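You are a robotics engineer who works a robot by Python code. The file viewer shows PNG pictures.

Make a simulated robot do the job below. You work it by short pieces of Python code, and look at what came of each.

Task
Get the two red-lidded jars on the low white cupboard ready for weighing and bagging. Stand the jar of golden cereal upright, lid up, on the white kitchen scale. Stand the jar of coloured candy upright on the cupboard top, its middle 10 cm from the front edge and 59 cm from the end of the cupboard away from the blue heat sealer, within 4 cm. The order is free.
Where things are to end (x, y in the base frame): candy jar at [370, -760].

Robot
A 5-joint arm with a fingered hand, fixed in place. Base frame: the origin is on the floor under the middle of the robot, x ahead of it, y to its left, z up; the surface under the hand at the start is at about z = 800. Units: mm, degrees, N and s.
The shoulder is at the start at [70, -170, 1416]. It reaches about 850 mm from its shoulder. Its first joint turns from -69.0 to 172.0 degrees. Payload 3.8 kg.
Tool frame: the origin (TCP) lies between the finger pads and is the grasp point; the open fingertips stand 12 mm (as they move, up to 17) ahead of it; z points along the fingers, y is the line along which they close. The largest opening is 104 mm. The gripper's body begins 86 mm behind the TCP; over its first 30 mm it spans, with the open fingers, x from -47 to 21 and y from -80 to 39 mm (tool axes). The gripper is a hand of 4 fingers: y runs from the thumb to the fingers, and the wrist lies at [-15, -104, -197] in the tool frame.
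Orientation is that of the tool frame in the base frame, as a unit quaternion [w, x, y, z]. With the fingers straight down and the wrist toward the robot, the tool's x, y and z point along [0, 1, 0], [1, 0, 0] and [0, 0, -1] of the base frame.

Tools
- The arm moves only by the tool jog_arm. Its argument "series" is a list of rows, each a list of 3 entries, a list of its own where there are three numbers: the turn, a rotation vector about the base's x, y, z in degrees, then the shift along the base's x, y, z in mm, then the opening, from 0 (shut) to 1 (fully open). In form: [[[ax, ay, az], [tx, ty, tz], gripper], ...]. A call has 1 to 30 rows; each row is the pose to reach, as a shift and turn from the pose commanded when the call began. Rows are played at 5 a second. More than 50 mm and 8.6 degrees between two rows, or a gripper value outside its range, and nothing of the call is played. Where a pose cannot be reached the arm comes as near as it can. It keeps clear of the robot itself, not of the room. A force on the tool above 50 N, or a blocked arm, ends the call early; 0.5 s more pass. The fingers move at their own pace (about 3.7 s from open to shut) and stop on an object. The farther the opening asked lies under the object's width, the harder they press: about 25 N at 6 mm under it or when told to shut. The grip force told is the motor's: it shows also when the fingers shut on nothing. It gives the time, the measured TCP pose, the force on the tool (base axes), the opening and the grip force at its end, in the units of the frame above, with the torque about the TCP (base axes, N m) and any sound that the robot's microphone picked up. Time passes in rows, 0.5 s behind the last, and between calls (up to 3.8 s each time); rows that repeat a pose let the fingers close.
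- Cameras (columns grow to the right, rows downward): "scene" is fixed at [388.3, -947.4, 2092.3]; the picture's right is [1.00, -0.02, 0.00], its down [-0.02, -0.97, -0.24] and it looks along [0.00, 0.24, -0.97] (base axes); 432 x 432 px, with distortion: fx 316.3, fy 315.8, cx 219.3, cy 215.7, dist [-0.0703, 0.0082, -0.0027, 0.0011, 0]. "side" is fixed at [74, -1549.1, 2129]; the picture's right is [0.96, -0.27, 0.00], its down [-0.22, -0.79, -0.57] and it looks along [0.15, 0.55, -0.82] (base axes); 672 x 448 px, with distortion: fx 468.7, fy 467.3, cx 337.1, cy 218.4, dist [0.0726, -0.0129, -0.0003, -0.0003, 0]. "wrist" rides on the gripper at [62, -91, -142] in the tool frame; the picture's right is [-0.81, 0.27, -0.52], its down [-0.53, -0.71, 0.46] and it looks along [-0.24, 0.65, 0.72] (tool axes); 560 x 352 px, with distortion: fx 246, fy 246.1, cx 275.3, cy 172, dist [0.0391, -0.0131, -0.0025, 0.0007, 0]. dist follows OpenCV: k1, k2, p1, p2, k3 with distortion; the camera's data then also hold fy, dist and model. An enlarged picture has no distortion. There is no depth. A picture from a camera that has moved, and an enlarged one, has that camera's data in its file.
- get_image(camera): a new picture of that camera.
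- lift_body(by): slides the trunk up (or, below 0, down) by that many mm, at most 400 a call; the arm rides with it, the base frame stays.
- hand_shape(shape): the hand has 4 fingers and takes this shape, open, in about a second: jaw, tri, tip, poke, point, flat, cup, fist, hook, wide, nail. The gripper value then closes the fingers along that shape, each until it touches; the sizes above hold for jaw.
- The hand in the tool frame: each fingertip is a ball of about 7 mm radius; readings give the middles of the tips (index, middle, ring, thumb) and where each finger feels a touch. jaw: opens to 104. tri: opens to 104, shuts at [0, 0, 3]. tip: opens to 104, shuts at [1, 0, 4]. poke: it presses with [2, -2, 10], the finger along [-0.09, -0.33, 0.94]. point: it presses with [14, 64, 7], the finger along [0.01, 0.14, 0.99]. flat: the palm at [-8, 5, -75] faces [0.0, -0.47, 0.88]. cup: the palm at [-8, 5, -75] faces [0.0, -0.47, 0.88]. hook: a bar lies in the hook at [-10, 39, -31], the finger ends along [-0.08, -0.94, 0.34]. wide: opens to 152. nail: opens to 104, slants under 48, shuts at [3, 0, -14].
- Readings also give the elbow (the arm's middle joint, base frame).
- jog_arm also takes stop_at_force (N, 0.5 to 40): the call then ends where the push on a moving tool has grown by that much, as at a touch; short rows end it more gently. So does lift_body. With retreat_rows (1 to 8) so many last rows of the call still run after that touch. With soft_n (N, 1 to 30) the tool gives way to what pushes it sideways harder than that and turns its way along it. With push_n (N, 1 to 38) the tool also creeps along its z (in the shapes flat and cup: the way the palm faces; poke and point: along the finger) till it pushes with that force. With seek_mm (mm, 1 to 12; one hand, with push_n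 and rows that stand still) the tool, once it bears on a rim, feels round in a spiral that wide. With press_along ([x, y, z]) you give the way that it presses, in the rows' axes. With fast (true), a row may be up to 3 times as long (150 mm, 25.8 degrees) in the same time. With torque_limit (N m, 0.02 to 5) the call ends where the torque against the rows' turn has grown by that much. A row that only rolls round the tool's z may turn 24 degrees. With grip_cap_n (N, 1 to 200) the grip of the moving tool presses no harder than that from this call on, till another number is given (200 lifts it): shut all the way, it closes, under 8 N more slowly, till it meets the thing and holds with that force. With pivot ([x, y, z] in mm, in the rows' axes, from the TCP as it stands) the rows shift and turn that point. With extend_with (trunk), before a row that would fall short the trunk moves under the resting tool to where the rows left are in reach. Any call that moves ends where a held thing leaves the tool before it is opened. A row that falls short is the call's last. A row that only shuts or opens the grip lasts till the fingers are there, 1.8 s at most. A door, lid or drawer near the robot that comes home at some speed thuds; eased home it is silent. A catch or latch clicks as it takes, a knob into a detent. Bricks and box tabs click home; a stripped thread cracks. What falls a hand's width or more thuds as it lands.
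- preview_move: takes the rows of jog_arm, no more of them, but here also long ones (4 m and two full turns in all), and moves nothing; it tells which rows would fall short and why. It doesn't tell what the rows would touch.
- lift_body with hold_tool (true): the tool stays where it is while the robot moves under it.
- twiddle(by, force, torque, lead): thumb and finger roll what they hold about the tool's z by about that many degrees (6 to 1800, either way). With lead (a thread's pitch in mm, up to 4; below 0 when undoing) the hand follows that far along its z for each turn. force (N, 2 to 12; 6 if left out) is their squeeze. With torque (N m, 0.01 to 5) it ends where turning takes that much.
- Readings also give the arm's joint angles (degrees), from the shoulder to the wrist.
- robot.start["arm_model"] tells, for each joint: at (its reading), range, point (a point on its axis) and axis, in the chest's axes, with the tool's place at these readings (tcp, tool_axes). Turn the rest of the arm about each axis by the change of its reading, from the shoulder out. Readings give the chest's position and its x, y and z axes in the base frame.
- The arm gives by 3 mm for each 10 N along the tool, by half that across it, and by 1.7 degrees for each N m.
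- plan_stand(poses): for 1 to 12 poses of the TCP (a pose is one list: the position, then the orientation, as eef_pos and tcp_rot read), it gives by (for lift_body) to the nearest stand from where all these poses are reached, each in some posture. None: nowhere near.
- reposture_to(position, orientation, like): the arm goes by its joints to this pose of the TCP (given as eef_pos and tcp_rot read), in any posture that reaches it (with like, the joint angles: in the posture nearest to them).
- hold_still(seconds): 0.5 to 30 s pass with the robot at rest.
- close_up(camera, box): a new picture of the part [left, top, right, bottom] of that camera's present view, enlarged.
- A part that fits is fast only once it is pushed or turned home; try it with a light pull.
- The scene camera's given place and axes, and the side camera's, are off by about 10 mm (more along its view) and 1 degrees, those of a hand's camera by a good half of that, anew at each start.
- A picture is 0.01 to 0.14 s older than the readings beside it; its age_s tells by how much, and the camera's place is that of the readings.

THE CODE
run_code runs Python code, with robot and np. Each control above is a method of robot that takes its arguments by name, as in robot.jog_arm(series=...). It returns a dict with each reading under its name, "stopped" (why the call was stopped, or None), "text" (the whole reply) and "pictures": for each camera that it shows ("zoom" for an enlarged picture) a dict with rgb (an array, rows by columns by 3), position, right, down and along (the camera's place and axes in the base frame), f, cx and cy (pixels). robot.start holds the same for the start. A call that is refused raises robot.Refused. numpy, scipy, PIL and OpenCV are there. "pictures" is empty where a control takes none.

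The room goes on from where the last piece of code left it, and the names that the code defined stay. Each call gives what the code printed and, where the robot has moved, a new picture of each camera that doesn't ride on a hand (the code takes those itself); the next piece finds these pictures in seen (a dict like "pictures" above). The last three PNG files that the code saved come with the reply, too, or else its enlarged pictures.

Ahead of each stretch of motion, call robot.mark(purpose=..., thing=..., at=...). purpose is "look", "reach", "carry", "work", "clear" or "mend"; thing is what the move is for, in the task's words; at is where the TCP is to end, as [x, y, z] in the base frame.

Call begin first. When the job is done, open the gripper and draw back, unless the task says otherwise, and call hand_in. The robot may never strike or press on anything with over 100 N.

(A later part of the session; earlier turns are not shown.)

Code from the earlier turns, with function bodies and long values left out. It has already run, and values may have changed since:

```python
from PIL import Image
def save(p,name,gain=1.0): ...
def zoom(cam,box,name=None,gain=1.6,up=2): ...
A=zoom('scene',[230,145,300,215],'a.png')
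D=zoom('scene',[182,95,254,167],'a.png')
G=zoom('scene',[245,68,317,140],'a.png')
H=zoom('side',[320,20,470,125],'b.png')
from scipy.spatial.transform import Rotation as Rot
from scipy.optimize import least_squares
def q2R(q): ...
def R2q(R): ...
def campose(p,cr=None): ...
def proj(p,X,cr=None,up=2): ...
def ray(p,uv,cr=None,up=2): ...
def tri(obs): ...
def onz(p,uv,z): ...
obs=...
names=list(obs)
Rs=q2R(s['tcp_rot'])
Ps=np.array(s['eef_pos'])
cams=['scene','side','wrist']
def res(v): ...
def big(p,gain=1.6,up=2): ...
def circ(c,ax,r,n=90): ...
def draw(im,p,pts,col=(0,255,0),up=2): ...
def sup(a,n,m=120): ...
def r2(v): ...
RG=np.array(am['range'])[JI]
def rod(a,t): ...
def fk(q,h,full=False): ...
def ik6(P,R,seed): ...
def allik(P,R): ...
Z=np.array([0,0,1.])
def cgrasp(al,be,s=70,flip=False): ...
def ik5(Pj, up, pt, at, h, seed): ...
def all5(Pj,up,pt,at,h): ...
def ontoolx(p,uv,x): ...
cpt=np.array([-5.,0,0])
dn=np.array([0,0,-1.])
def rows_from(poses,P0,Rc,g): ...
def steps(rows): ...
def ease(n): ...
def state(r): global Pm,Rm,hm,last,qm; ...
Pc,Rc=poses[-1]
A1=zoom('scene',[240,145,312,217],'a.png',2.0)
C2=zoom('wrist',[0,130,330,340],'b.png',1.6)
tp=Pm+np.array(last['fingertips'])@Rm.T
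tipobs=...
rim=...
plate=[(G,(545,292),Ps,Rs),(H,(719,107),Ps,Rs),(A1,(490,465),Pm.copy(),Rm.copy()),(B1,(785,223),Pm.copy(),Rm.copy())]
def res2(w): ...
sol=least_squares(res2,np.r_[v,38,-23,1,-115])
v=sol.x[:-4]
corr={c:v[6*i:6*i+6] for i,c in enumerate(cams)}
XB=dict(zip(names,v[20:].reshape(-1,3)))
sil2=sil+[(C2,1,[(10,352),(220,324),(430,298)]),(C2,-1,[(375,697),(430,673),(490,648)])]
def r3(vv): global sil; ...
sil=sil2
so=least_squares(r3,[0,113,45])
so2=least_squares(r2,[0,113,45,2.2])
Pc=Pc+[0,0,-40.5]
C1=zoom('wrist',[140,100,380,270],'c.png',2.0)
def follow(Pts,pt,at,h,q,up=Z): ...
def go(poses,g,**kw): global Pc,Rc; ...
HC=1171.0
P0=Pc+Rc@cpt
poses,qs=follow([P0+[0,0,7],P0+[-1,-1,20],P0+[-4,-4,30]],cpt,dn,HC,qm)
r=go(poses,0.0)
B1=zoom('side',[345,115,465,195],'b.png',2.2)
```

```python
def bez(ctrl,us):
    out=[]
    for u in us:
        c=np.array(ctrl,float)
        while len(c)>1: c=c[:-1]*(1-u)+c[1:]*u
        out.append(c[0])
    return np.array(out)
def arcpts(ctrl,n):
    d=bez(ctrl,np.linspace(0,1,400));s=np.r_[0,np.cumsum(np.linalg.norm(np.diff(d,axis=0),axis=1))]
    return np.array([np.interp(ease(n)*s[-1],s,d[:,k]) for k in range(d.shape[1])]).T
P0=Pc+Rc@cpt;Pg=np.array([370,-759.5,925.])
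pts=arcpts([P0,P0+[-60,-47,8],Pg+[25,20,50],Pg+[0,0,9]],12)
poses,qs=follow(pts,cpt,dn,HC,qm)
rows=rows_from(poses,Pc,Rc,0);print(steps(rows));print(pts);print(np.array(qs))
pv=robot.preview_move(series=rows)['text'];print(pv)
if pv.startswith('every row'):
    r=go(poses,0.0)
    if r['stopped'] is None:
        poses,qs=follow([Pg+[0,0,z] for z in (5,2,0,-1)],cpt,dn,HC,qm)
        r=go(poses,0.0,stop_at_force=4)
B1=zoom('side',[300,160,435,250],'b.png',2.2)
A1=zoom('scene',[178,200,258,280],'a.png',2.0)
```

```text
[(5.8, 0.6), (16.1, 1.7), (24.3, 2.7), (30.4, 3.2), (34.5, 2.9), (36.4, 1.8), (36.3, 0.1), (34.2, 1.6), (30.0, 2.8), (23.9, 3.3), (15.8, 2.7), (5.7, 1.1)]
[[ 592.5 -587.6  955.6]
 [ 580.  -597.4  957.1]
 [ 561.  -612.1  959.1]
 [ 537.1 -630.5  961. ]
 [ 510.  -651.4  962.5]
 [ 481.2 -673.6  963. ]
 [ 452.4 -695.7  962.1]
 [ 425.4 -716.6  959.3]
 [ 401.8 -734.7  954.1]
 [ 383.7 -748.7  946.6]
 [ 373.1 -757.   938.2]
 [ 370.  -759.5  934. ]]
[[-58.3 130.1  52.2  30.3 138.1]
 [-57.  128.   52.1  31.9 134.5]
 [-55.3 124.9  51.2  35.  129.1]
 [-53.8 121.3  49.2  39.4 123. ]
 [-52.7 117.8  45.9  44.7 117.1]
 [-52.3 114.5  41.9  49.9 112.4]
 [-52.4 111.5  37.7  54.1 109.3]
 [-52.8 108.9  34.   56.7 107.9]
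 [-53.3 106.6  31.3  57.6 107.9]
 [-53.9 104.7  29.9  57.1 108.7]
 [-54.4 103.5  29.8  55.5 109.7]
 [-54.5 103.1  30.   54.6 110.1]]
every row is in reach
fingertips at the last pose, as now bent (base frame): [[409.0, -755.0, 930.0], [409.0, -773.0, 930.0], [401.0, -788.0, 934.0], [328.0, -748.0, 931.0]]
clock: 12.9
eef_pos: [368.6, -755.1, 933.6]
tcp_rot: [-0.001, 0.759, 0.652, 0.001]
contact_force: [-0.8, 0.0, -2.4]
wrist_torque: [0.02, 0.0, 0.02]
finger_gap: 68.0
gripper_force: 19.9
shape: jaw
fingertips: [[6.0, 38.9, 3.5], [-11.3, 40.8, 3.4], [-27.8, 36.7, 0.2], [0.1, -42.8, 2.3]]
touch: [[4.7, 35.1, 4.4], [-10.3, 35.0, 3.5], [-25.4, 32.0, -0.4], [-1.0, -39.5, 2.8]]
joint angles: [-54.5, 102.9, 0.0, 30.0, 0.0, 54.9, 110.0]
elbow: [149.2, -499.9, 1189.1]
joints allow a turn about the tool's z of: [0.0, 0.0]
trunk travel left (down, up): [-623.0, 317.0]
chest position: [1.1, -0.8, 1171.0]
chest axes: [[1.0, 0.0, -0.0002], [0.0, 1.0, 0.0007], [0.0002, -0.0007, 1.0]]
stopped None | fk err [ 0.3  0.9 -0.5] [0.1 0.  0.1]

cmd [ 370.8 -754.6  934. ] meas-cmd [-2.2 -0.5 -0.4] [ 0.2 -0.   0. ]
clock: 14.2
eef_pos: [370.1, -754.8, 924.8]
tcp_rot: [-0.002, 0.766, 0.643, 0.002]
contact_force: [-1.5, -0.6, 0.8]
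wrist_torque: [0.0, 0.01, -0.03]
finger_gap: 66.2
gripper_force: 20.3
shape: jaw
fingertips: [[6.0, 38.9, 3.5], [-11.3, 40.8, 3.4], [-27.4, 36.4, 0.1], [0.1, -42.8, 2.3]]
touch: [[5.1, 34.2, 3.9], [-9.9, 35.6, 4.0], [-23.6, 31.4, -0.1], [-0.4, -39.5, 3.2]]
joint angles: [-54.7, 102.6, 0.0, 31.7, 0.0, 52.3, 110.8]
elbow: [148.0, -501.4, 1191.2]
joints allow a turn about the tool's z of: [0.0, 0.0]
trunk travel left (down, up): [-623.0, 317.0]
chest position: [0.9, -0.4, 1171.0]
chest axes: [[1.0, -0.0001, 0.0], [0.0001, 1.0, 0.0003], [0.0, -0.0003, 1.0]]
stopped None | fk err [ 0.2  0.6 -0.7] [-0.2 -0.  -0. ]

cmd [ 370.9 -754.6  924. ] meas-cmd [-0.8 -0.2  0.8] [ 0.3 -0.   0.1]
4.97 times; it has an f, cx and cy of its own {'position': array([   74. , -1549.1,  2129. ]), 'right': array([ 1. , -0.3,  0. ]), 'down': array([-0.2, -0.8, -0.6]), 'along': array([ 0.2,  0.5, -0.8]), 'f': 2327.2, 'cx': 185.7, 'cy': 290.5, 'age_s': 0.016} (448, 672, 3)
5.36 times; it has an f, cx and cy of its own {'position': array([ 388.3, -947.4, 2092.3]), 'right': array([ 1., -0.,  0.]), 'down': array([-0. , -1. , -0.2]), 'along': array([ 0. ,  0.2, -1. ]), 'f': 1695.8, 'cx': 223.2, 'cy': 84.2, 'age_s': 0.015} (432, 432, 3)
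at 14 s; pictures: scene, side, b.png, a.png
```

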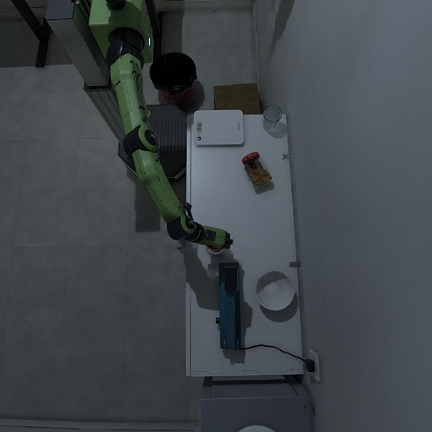

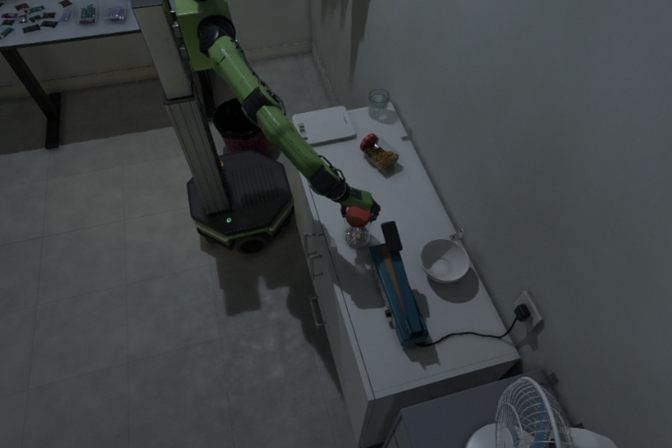

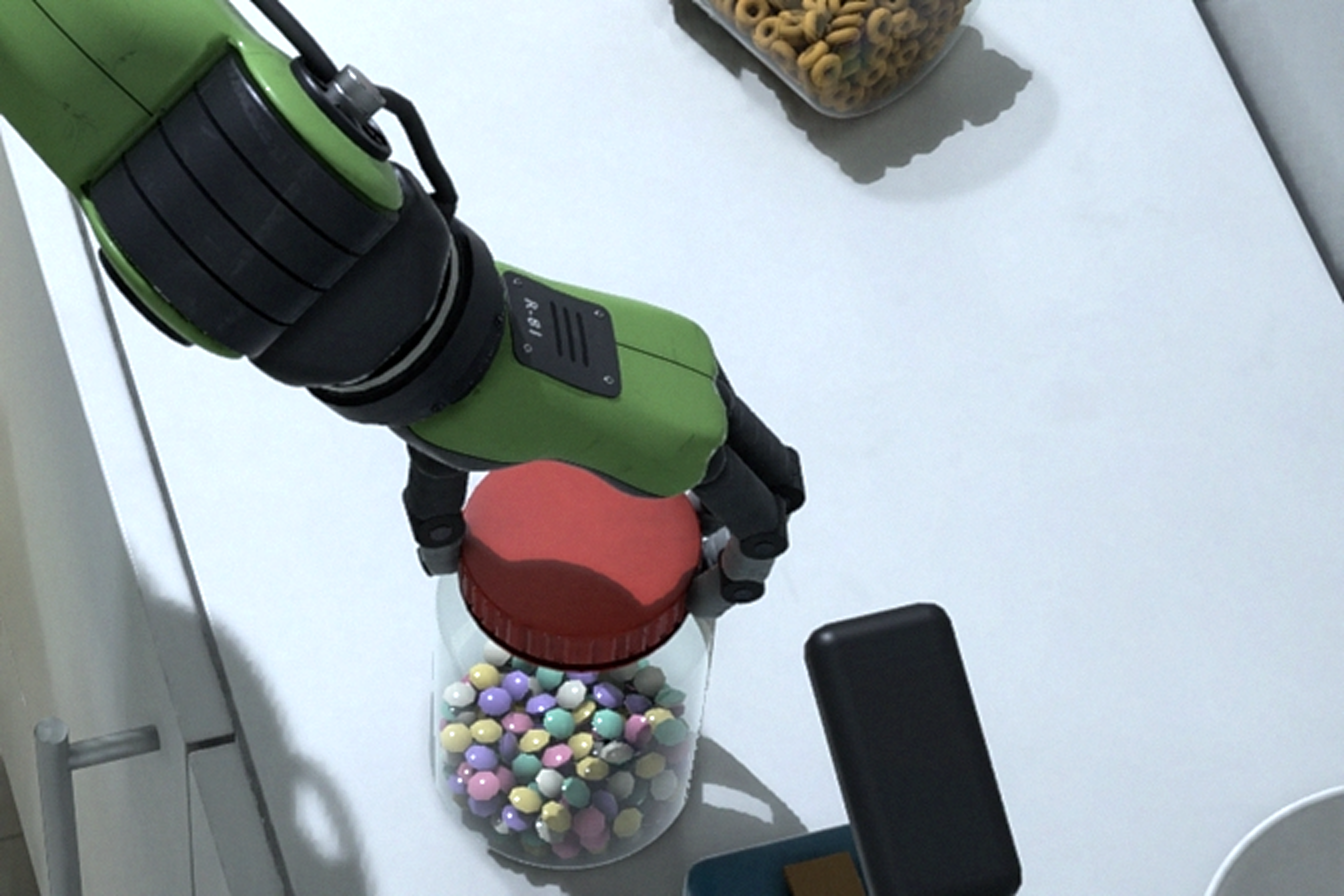

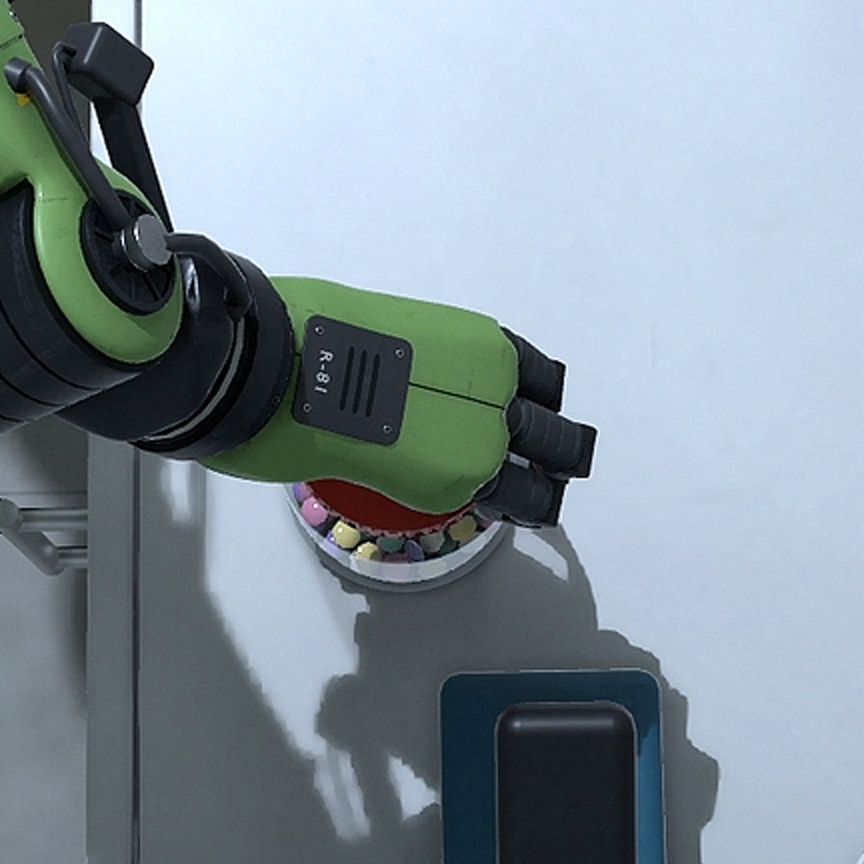

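```python
A2=zoom('scene',[222,135,292,205]);A2['cam']='scene'
B2=zoom('side',[330,118,435,188]);B2['cam']='side'
ax=np.array([np.cos(np.radians(113.5)),np.sin(np.radians(113.5)),0]);wv=np.array([ax[1],-ax[0],0])
c0=np.array([550,-460,802.6+44.4])-4.2*wv
for p,nm in ((A2,'a.png'),(B2,'b.png'),(C2,'c.png')):
    im=big(p,1.8)
    for t in (69,53): draw(im,p,circ(c0+t*ax,ax,38.3))
    for t,aa in ((-55,44.4),(35,44.4),(-62,38)): draw(im,p,circ(c0+t*ax,ax,aa),(255,255,0))
    Image.fromarray(im).save(nm)
ZT=801.;ZS=820.
cb=np.r_[c0[:2],ZT+44.4]-62*ax
S=72
for al in (0,-5,-10):
    P,R=cgrasp(al,0,S);P=P+[0,0,3];x,e=ik6(P,R,np.array([-45,125,80,26,107,1084.]));print(al,P,x,e)
    at=R.T@ax;pb=R.T@(cb-P)
    for dh in (0,60):
        qp,e=ik5(np.array([402,-243,ZS]),Z,pb,at,x[5]+dh,np.array([-28,72,107,40,146.]));p,r_,pts=fk(qp,x[5]+dh,True);print('   ',dh,qp,round(e,2),p,pts[2:].tolist().__repr__()[:0],pts[2],pts[3],pts[4])
print('scale',[onz(D,uv,822) for uv in [(146,390),(736,390),(440,183),(440,593),(242,390)]])
```

```text
6.12 times; it has an f, cx and cy of its own {'position': array([ 388.3, -947.4, 2092.3]), 'right': array([ 1., -0.,  0.]), 'down': array([-0. , -1. , -0.2]), 'along': array([ 0. ,  0.2, -1. ]), 'f': 1936.5, 'cx': -16.2, 'cy': 497.6, 'age_s': 0.015} (432, 432, 3)
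6.40 times; it has an f, cx and cy of its own {'position': array([   74. , -1549.1,  2129. ]), 'right': array([ 1. , -0.3,  0. ]), 'down': array([-0.2, -0.8, -0.6]), 'along': array([ 0.2,  0.5, -0.8]), 'f': 3001.4, 'cx': 46.2, 'cy': 642.6, 'age_s': 0.016} (448, 672, 3)
0 [ 542.2 -452.5  848.4] [ -45.4  124.9   81.1   26.   107.  1096.8] 4.1429681995224153e-13
    0 [-27.2  72.5 105.7  44.  148. ] 0.0 [ 402.1 -246.   892. ]  [  49.5 -493.3  992.5] [ 305.9 -447.5  876.9] [ 337.2 -402.2  877. ]
    60 [-31.   60.8 106.3  34.6 138.5] 0.0 [ 401.5 -246.   892. ]  [  10.1 -466.   999.9] [ 263.4 -421.4  876.9] [ 303.8 -384.   877. ]
-5 [ 542.2 -452.5  848.4] [ -46.8  124.8   85.2   17.3  103.6 1117.9] 5.568857832129685e-12
    0 [-29.7  73.6 106.7  39.8 143.6] 0.0 [ 402. -246.  892.]  [  48.1 -495.2 1020. ] [ 298.7 -444.5  894.2] [ 331.5 -400.5  890.4]
    60 [-32.9  60.5 107.8  29.1 134.1] 0.0 [ 401.3 -245.9  892. ]  [   4.  -465.  1021.5] [ 253.9 -414.3  894.2] [ 296.2 -379.3  890.4]
-10 [ 542.2 -452.5  848.4] [ -47.8  124.9   89.     8.9  100.6 1132.6] 4.857137610881781e-13
    0 [-31.6  75.6 107.7  36.1 140.4] 0.0 [ 402. -246.  892.]  [  50.9 -498.4 1045.5] [ 296.1 -442.2  911.4] [ 329.5 -399.1  903.8]
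    60 [-34.4  61.3 109.5  23.8 130.9] 0.0 [ 401.2 -245.9  892. ]  [   2.2 -467.4 1041.5] [ 249.  -408.8  911.4] [ 292.2 -375.6  903.8]
scale [array([ 280.6, -242.2,  822. ]), array([ 500.4, -247.3,  822. ]), array([ 391.8, -158.9,  822. ]), array([ 388.6, -326.6,  822. ]), array([ 316.4, -243. ,  822. ])]
at 14 s; pictures: a.png, b.png, c.png
```

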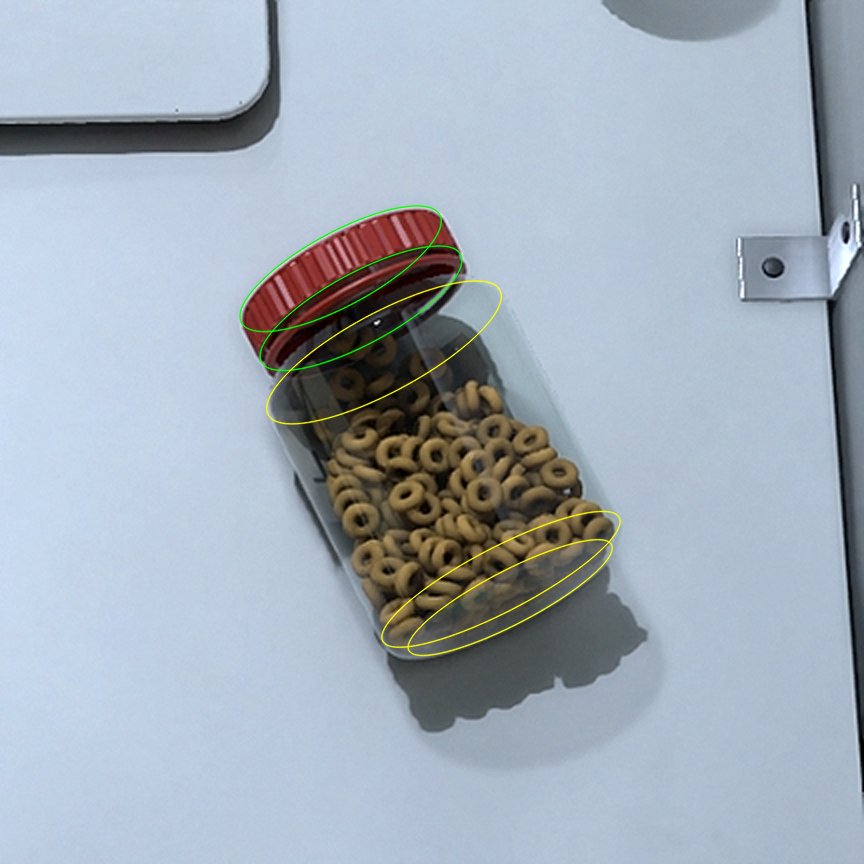

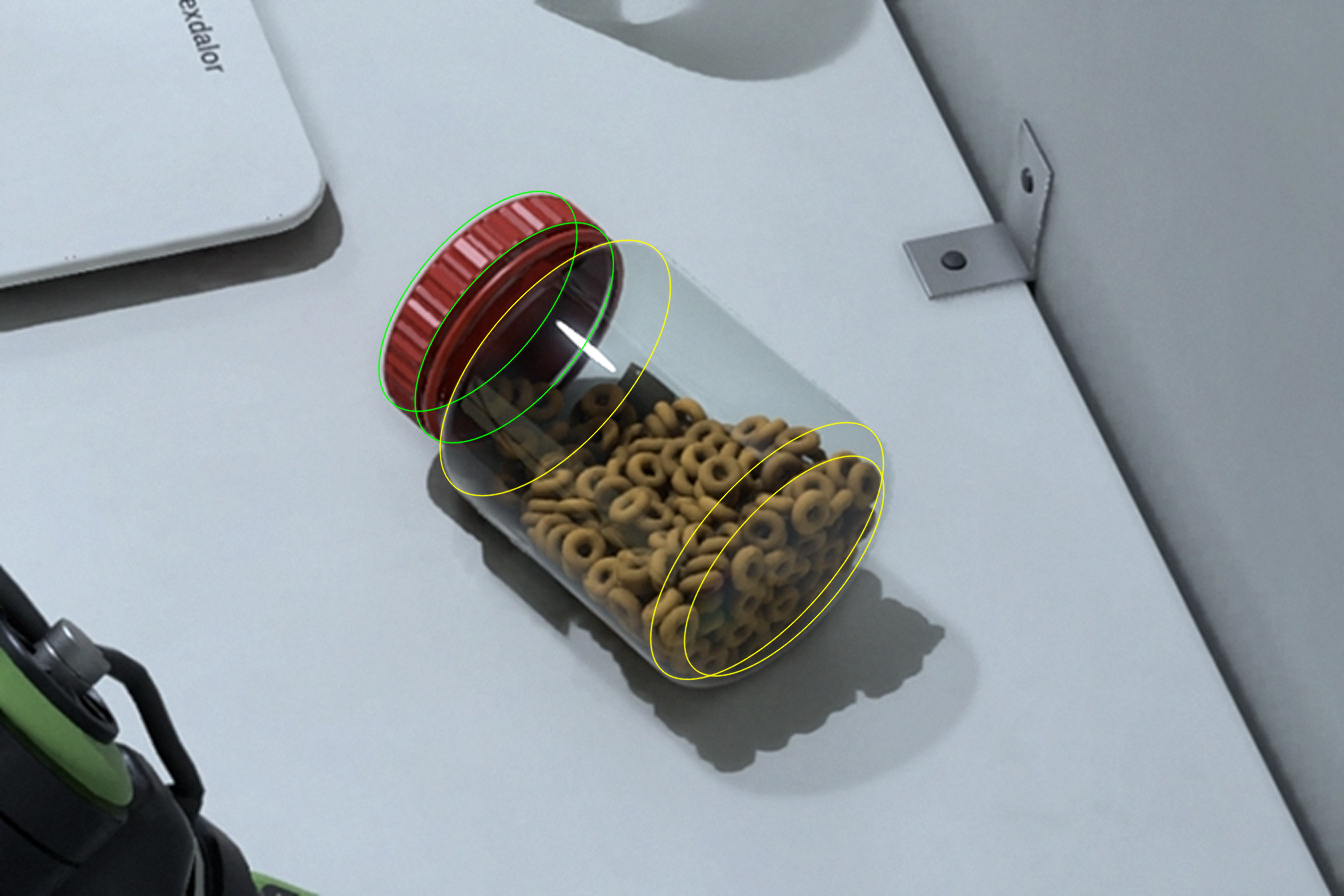

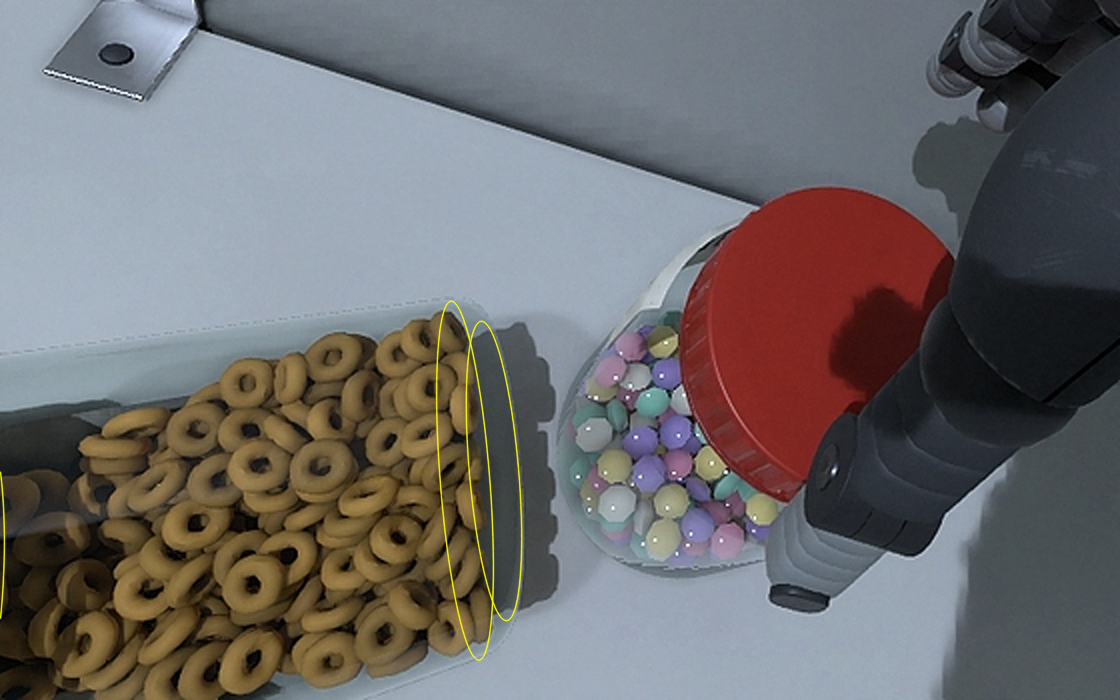

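```python
cb=np.r_[c0[:2],ZT+44.4]-63*ax
Pgr,Rgr=cgrasp(0,0,72);Pgr=Pgr+[0,0,5]
xg,e=ik6(Pgr,Rgr,np.array([-45,125,80,26,107,1084.]));print(Pgr,xg,e)
Ppre=Pgr+[0,0,HC-xg[5]]
pts=arcpts([Pc,Pc+[0,0,70],Pc+[0,20,80],Ppre+[-30,-70,50],Ppre],14)
poses,qs=follow(pts,np.zeros(3),dn,HC,qm)
rows=rows_from(poses,Pc,Rc,1);print(steps(rows));print(np.c_[pts,np.array(qs)])
pv=robot.preview_move(series=rows)['text'];print(pv)
if pv.startswith('every row'):
    robot.mark(purpose='clear',thing='jar of coloured candy',at=Pc.round().tolist())
    r=go([(Pc,Rc)],1.0)
    if r['stopped'] is None and r['finger_gap']>95:
        robot.mark(purpose='reach',thing='jar of golden cereal',at=Pgr.round().tolist())
        r=go(poses,1.0)
B3=zoom('side',[310,105,445,255],'b.png',2.0);B3['cam']='side'
C3=zoom('wrist',[100,100,380,310],'c.png',1.8);C3['cam']='wrist'
im=big(C3,1.8)
for t in (68,52): draw(im,C3,circ(c0+t*ax,ax,38.3))
for t,aa in ((-55,44.4),(9,44.4),(35,44.4)): draw(im,C3,circ(c0+t*ax,ax,aa),(255,255,0))
Image.fromarray(im).save('c.png')
```

```text
[ 542.6 -453.4  850.4] [ -45.4  125.    80.8   26.2  107.  1097.9] 4.262839187640757e-13
[(5.8, 0.8), (16.1, 2.5), (24.3, 5.7), (31.2, 10.0), (36.7, 10.6), (40.2, 9.4), (42.0, 7.2), (42.0, 4.2), (40.2, 0.7), (36.8, 2.4), (31.6, 4.4), (24.7, 5.0), (16.1, 4.0), (5.8, 1.6)]
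[[ 370.9 -754.5  929.7  -54.6  102.9   30.8   53.6  110.4]
 [ 371.2 -753.2  945.8  -54.2  103.6   28.2   57.6  109.1]
 [ 375.4 -743.8  967.8  -53.2  105.    25.6   63.8  105.8]
 [ 388.8 -718.9  981.1  -51.7  106.8   26.5   69.1   99.8]
 [ 407.1 -687.3  984.3  -50.6  109.    30.3   72.    93.6]
 [ 427.6 -652.7  982.5  -49.7  111.4   35.6   72.7   88.6]
 [ 449.2 -617.   977.6  -49.   114.    41.9   71.    85.5]
 [ 470.5 -581.6  970.7  -48.   116.4   48.9   66.9   84.8]
 [ 490.8 -547.8  962.3  -46.9  118.5   56.3   60.4   86.6]
 [ 508.7 -517.1  953.   -45.8  120.3   63.7   52.1   90.5]
 [ 523.6 -490.9  943.2  -45.1  121.9   70.4   43.    95.8]
 [ 534.3 -470.7  933.9  -45.   123.4   75.9   34.6  101.2]
 [ 540.6 -457.9  926.5  -45.2  124.5   79.5   28.5  105.4]
 [ 542.6 -453.4  923.5  -45.4  125.    80.8   26.2  107. ]]
every row is in reach
fingertips at the last pose, as now bent (base frame): [[575.0, -433.0, 919.0], [584.0, -447.0, 919.0], [585.0, -464.0, 923.0], [502.0, -471.0, 920.0]]
clock: 16.2
eef_pos: [370.1, -754.9, 924.5]
tcp_rot: [-0.001, 0.766, 0.643, 0.001]
contact_force: [1.6, 1.2, 1.0]
mean force: [-0.02, -0.21, -0.14]
wrist_torque: [0.01, 0.0, 0.01]
finger_gap: 96.4
gripper_force: 0.0
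shape: jaw
fingertips: [[6.1, 59.0, 2.0], [-10.7, 58.3, 4.1], [-27.4, 60.1, -0.3], [-1.2, -60.4, 1.2]]
joint angles: [-54.7, 102.6, 0.0, 31.7, 0.0, 52.2, 110.8]
elbow: [148.0, -501.4, 1191.2]
joints allow a turn about the tool's z of: [0.0, 0.0]
trunk travel left (down, up): [-623.0, 317.0]
chest position: [0.9, -0.4, 1171.0]
chest axes: [[1.0, 0.0, 0.0], [0.0, 1.0, 0.0004], [0.0, -0.0004, 1.0]]
stopped None | fk err [ 0.3  0.3 -0.4] [-0.1 -0.1 -0.1]

cmd [ 370.9 -754.6  924. ] meas-cmd [-0.8 -0.3  0.5] [ 0.2 -0.   0.1]
Traceback (most recent call last):
  File "code20", line 15, in <module>
    r=go(poses,1.0)
  File "code17", line 11, in go
    r=robot.jog_arm(series=rows,**kw);state(r)
Refused: row 4 steps farther than a row can; nothing moved
at 16 s; pictures: scene, side
```

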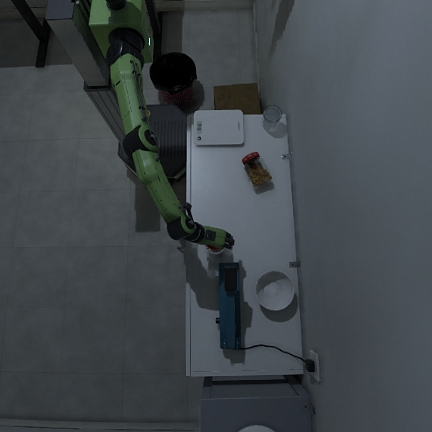

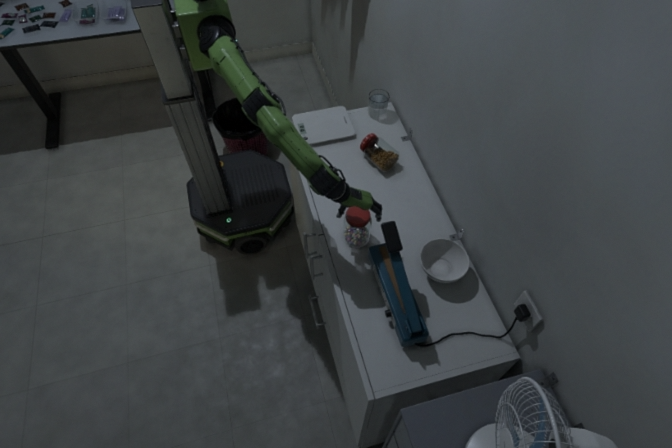

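```python
def ikpos(P,Rref,h,seed,pt=np.zeros(3)):
    def f(v):
        p,r=fk(v,h);return np.r_[(p+r@pt-P)*10,np.degrees(Rot.from_matrix(r@Rref.T).as_rotvec())]
    return least_squares(f,np.clip(seed,RG[:,0]+.01,RG[:,1]-.01),bounds=(RG[:,0],RG[:,1])).x
def slerp(Ra,Rb,u): return Rot.from_rotvec(Rot.from_matrix(Rb@Ra.T).as_rotvec()*u).as_matrix()@Ra
pts=arcpts([Pc,Pc+[0,0,70],Pc+[0,20,70],Ppre+[-30,-70,45],Ppre],14)
q=qm.copy();poses=[];qs=[]
for P,u in zip(pts,ease(14)):
    q=ikpos(P,slerp(Rc,Rgr,u),HC,q);qs.append(q);poses.append(fk(q,HC))
rows=rows_from(poses,Pc,Rc,1);st=steps(rows);print(st);print(np.c_[pts,np.array(qs)])
TIPS=np.array(robot.start['fingertips'])
def cyl_d(X,c,r,top):
    dr=np.linalg.norm(X[:,:2]-c,axis=1)-r;dz=X[:,2]-top
    return np.where((dr>0)&(dz>0),np.hypot(dr,dz),np.maximum(dr,dz))
cl=[cyl_d(p+TIPS@r_.T,np.array([367.5,-762.5]),38.5,932).min()-7 for p,r_ in poses];print(np.array(cl))
pv=robot.preview_move(series=rows)['text'];print(pv)
if pv.startswith('every row') and max(s[1] for s in st)<8.5 and min(cl)>8:
    robot.mark(purpose='reach',thing='jar of golden cereal',at=Pgr.round().tolist())
    r=go(poses,1.0)
    B3=zoom('side',[310,105,445,255],'b.png',2.0);B3['cam']='side'
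    C3=zoom('wrist',[100,100,380,310],'c.png',1.8);C3['cam']='wrist'
    im=big(C3,1.8)
    for t in (68,52): draw(im,C3,circ(c0+t*ax,ax,38.3))
    for t,aa in ((-55,44.4),(9,44.4),(35,44.4)): draw(im,C3,circ(c0+t*ax,ax,aa),(255,255,0))
    Image.fromarray(im).save('c.png')
```

```text
[(5.7, 0.6), (15.9, 1.7), (23.9, 3.4), (30.9, 5.4), (36.4, 5.7), (39.8, 5.4), (41.5, 4.6), (41.5, 3.7), (39.8, 3.1), (36.4, 2.9), (31.3, 3.0), (24.5, 2.9), (15.9, 2.2), (5.7, 0.8)]
[[ 370.9 -754.5  929.7  -54.7  103.    30.8   53.5  110.7]
 [ 371.2 -753.2  945.5  -54.5  103.7   28.1   57.5  110.4]
 [ 375.8 -743.   966.7  -54.   105.2   25.4   63.4  110.4]
 [ 389.5 -717.6  977.7  -53.2  107.1   26.3   67.8  110.6]
 [ 407.7 -686.1  979.6  -51.9  108.9   30.2   69.5  110.4]
 [ 428.1 -652.   977.2  -50.2  110.6   35.9   68.9  109.8]
 [ 449.4 -616.7  972.4  -48.3  112.2   42.9   66.1  109.1]
 [ 470.6 -581.5  966.   -46.6  113.8   50.4   61.4  108.2]
 [ 490.7 -548.   958.4  -45.2  115.5   58.1   55.   107.3]
 [ 508.6 -517.4  950.   -44.2  117.5   65.4   47.4  106.6]
 [ 523.4 -491.3  941.3  -43.9  119.7   71.8   39.5  106.2]
 [ 534.2 -471.   933.   -44.3  122.    76.8   32.5  106.3]
 [ 540.5 -458.   926.3  -45.   124.1   79.8   27.9  106.8]
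 [ 542.6 -453.4  923.5  -45.4  125.    80.8   26.2  107. ]]
[ 11.8  15.1  30.9  42.6  52.6  70.2  96.7 128.7 162.3 194.7 223.2 245.6 259.9 264.8]
every row is in reach
fingertips at the last pose, as now bent (base frame): [[593.0, -425.0, 921.0], [599.0, -441.0, 919.0], [608.0, -455.0, 923.0], [487.0, -478.0, 922.0]]
clock: 22.1
eef_pos: [541.9, -453.8, 924.1]
tcp_rot: [0.001, 0.549, 0.836, 0.003]
contact_force: [0.2, 0.1, 0.1]
wrist_torque: [0.0, -0.02, 0.02]
finger_gap: 96.4
gripper_force: 0.0
shape: jaw
fingertips: [[6.1, 59.0, 2.0], [-10.9, 59.0, 4.8], [-27.3, 60.2, -0.2], [-1.2, -60.4, 1.2]]
joint angles: [-45.2, 124.6, 0.0, 81.2, 0.0, 25.8, 106.7]
elbow: [227.6, -449.1, 1287.4]
joints allow a turn about the tool's z of: [0.0, 0.0]
trunk travel left (down, up): [-623.0, 317.0]
chest position: [0.9, -0.4, 1171.4]
chest axes: [[1.0, 0.0, 0.0], [0.0, 1.0, 0.0003], [0.0, -0.0003, 1.0]]
stopped None | fk err [-0.   0.6 -0.9] [-0.2 -0.   0.1]

cmd [ 542.6 -453.4  923.5] meas-cmd [-0.7 -0.4  0.6] [ 0.2 -0.3 -0.1]
2.99 times; it has an f, cx and cy of its own {'position': array([   74. , -1549.1,  2129. ]), 'right': array([ 1. , -0.3,  0. ]), 'down': array([-0.2, -0.8, -0.6]), 'along': array([ 0.2,  0.5, -0.8]), 'f': 1400.9, 'cx': 215.7, 'cy': 338.2, 'age_s': 0.033} (448, 672, 3)
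1.68 times; it has an f, cx and cy of its own {'position': array([ 434. , -433.5, 1064.6]), 'right': array([ 0.6, -0.6,  0.5]), 'down': array([-0.4, -0.8, -0.5]), 'along': array([ 0.7,  0. , -0.7]), 'f': 412.8, 'cx': 337.6, 'cy': 119.9, 'age_s': 0.026} (350, 560, 3)
at 23 s; pictures: scene, side, b.png, c.png
```

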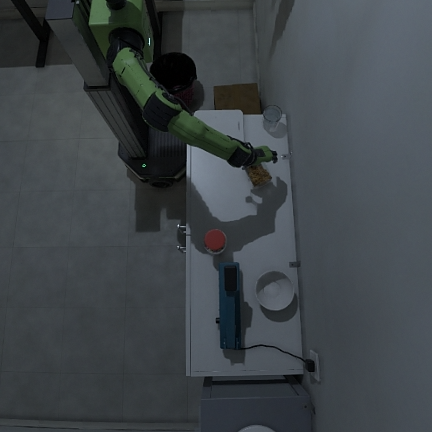

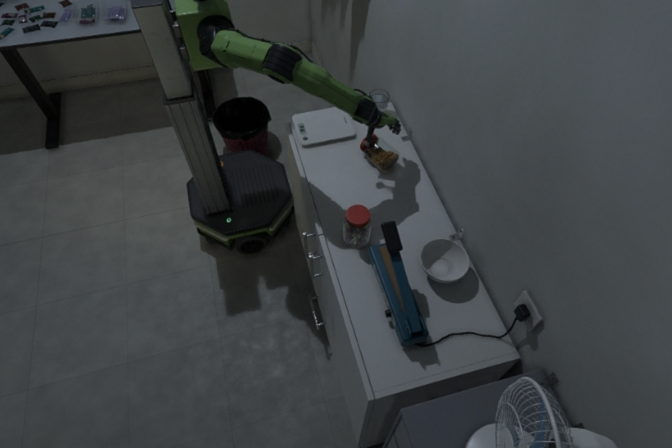

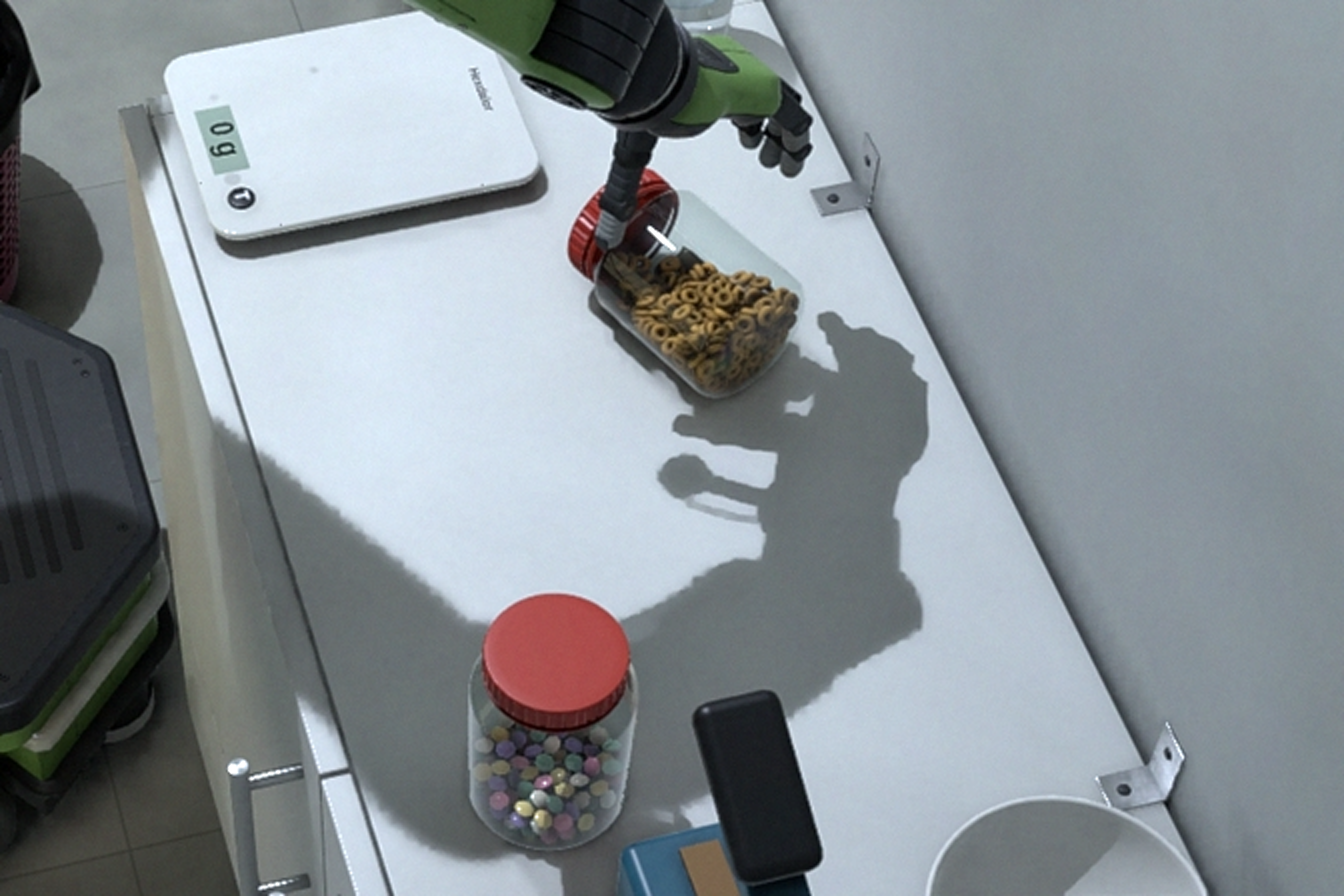

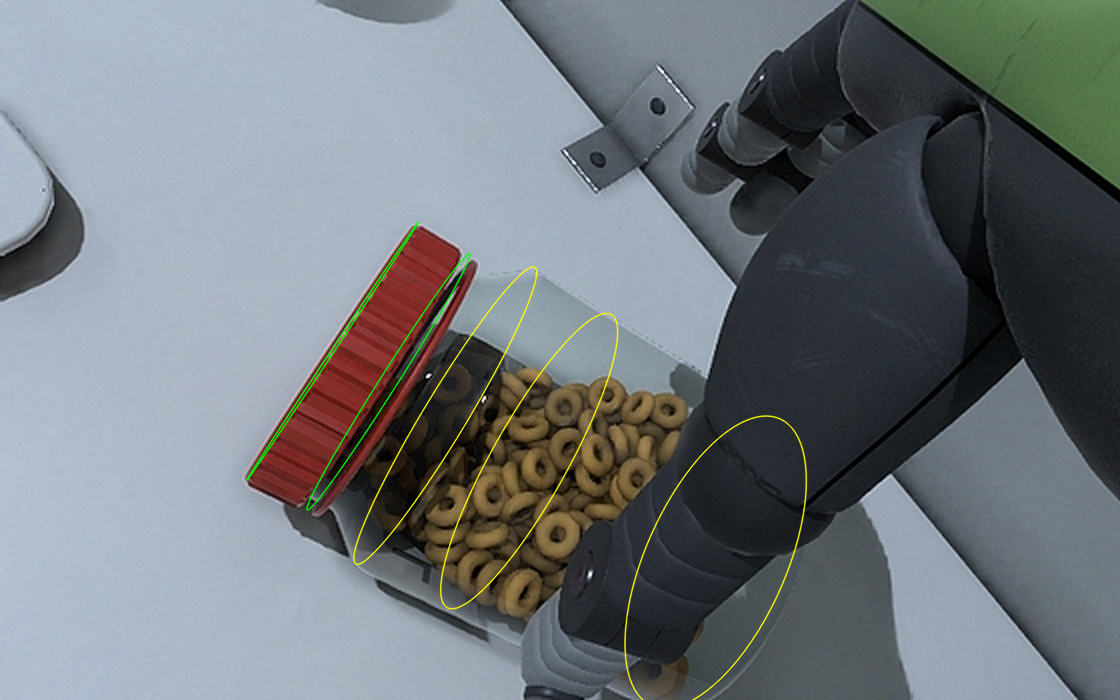

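```python
robot.mark(purpose='reach',thing='jar of golden cereal',at=[543,-453,849])
r=robot.lift_body(by=-74.5,stop_at_force=5);state(r)
if r['stopped'] is None: Pc=Pc+[0,0,-74.5];HC-=74.5
B3=zoom('side',[330,112,435,182],'b.png',2.0);B3['cam']='side'
C3=zoom('wrist',[100,80,380,290],'c.png',1.8);C3['cam']='wrist'
```

```text
clock: 28.1
eef_pos: [540.3, -453.2, 848.4]
tcp_rot: [0.001, 0.549, 0.836, 0.002]
contact_force: [0.0, 1.3, -0.4]
wrist_torque: [-0.02, -0.01, 0.0]
finger_gap: 96.4
gripper_force: 0.1
shape: jaw
fingertips: [[6.1, 59.0, 2.0], [-10.9, 59.0, 4.8], [-27.3, 60.2, -0.2], [-1.2, -60.4, 1.2]]
joint angles: [-45.2, 124.6, 0.0, 81.2, 0.0, 25.9, 106.7]
elbow: [226.1, -449.6, 1214.3]
trunk travel left (down, up): [-549.0, 391.0]
chest position: [-0.4, -1.2, 1096.3]
chest axes: [[1.0, 0.0, 0.0], [0.0, 1.0, 0.0002], [0.0, -0.0002, 1.0]]
stopped None | fk err [ 1.3  0.2 -0.3] [-0.  -0.   0.1]

6.40 times; it has an f, cx and cy of its own {'position': array([   74. , -1549.1,  2129. ]), 'right': array([ 1. , -0.3,  0. ]), 'down': array([-0.2, -0.8, -0.6]), 'along': array([ 0.2,  0.5, -0.8]), 'f': 3001.4, 'cx': 46.2, 'cy': 680.8, 'age_s': 0.024} (448, 672, 3)
1.68 times; it has an f, cx and cy of its own {'position': array([ 434. , -433.3,  991.3]), 'right': array([ 0.6, -0.6,  0.5]), 'down': array([-0.4, -0.8, -0.5]), 'along': array([ 0.7,  0. , -0.7]), 'f': 412.8, 'cx': 337.6, 'cy': 152.9, 'age_s': 0.027} (350, 560, 3)
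at 29 s; pictures: scene, side, b.png, c.png
```

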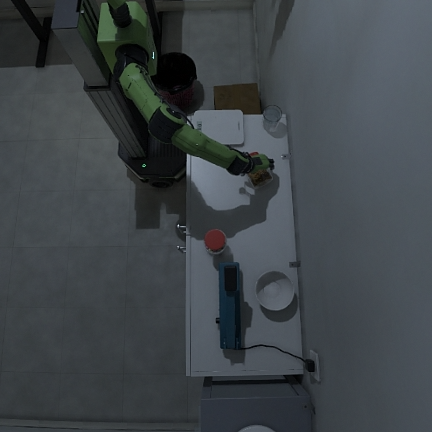

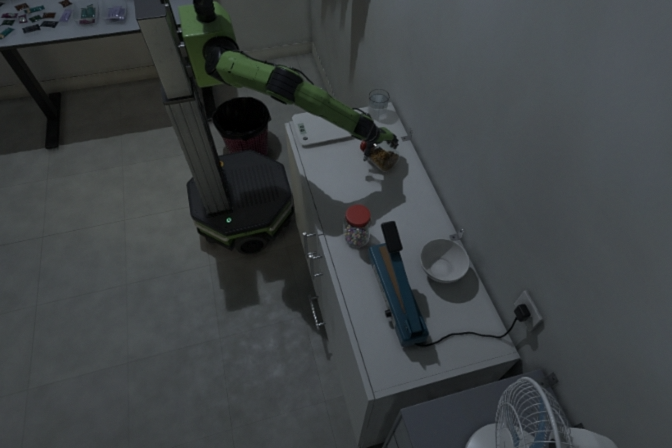

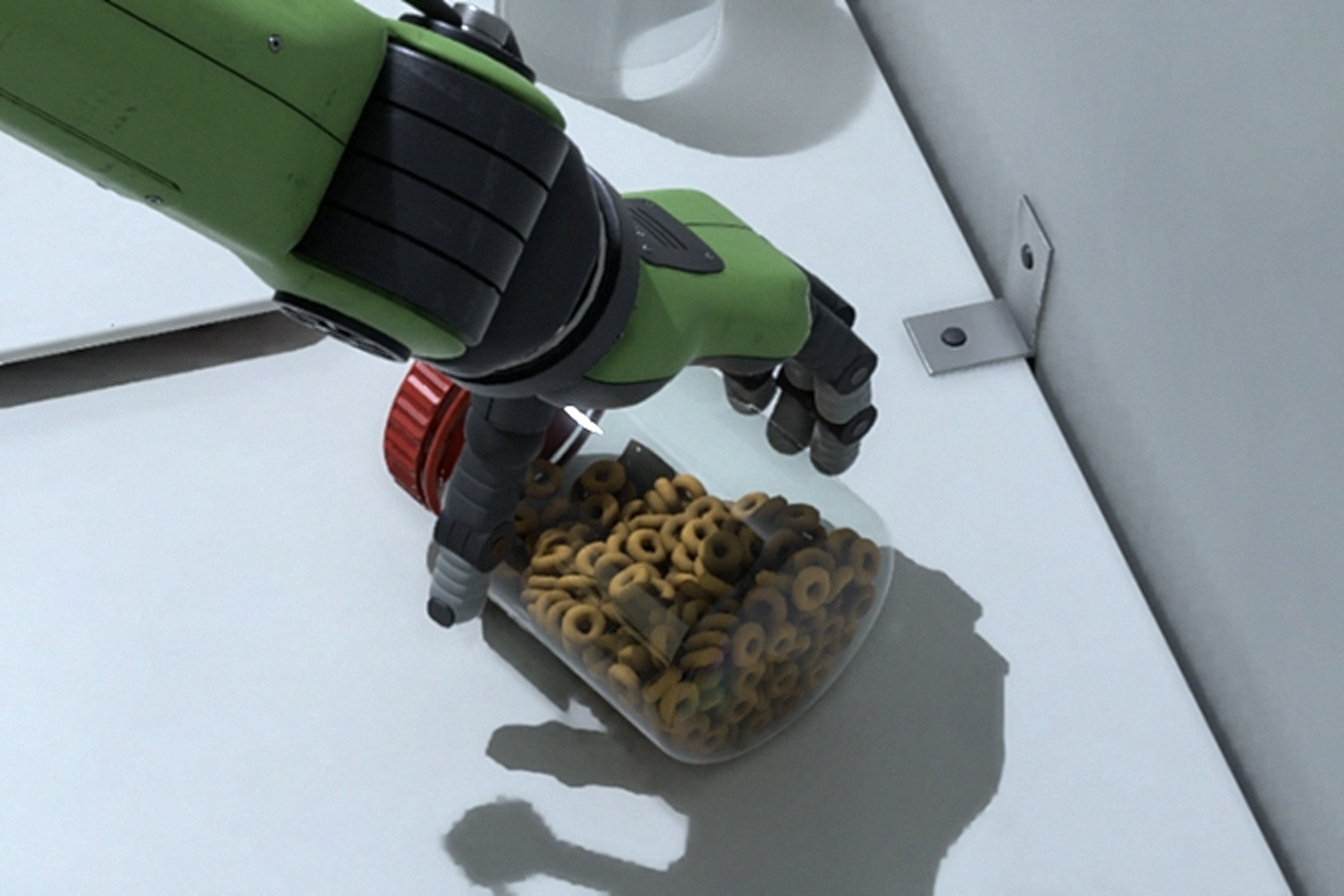

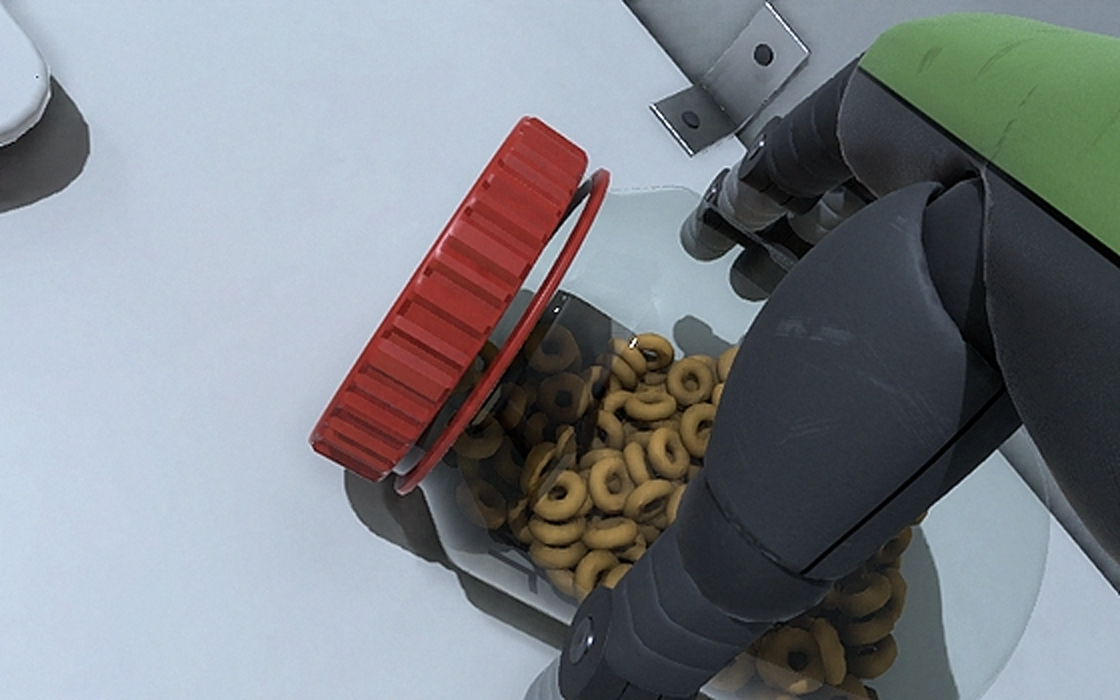

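```python
robot.mark(purpose='reach',thing='jar of golden cereal',at=Pc.round().tolist())
r=go([(Pc,Rc)],0.0,grip_cap_n=20)
B3=zoom('side',[330,112,435,182],'b.png',2.0);B3['cam']='side'
C3=zoom('wrist',[100,80,380,290],'c.png',1.8);C3['cam']='wrist'
A3=zoom('scene',[222,135,292,205],'a.png',1.8);A3['cam']='scene'
Pg3,Rg3=Pm.copy(),Rm.copy()
```

```text
clock: 31.2
eef_pos: [540.2, -453.2, 848.2]
tcp_rot: [0.001, 0.549, 0.836, 0.002]
contact_force: [0.0, -0.1, 0.5]
mean force: [0.15, -0.01, 0.24]
wrist_torque: [-0.03, -0.01, 0.0]
finger_gap: 87.6
gripper_force: 19.8
shape: jaw
fingertips: [[5.8, 49.0, 4.0], [-11.1, 48.5, 4.8], [-27.8, 47.8, -0.1], [1.3, -49.1, 3.2]]
touch: [[6.4, 45.1, 4.5], [-10.2, 45.4, 4.7], [-26.3, 43.2, 1.8], [0.7, -44.2, 0.9]]
joint angles: [-45.2, 124.6, 0.0, 81.2, 0.0, 25.8, 106.7]
elbow: [226.1, -449.6, 1214.3]
joints allow a turn about the tool's z of: [0.0, 0.0]
trunk travel left (down, up): [-549.0, 391.0]
chest position: [-0.4, -1.2, 1096.3]
chest axes: [[1.0, 0.0, 0.0], [0.0, 1.0, 0.0002], [0.0, -0.0002, 1.0]]
stopped None | fk err [ 1.7 -0.  -0.1] [-0.1 -0.1  0.1]

cmd [ 542.6 -453.4  849. ] meas-cmd [-2.4  0.2 -0.8] [ 0.1 -0.2 -0.1]
6.40 times; it has an f, cx and cy of its own {'position': array([   74. , -1549.1,  2129. ]), 'right': array([ 1. , -0.3,  0. ]), 'down': array([-0.2, -0.8, -0.6]), 'along': array([ 0.2,  0.5, -0.8]), 'f': 3001.4, 'cx': 46.2, 'cy': 680.8, 'age_s': 0.044} (448, 672, 3)
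1.68 times; it has an f, cx and cy of its own {'position': array([ 434.1, -433.2,  991.6]), 'right': array([ 0.6, -0.6,  0.5]), 'down': array([-0.4, -0.8, -0.5]), 'along': array([ 0.7,  0. , -0.7]), 'f': 412.8, 'cx': 337.6, 'cy': 152.9, 'age_s': 0.043} (350, 560, 3)
6.12 times; it has an f, cx and cy of its own {'position': array([ 388.3, -947.4, 2092.3]), 'right': array([ 1., -0.,  0.]), 'down': array([-0. , -1. , -0.2]), 'along': array([ 0. ,  0.2, -1. ]), 'f': 1936.5, 'cx': -16.2, 'cy': 497.6, 'age_s': 0.044} (432, 432, 3)
at 31 s; pictures: scene, side, b.png, c.png, a.png
```

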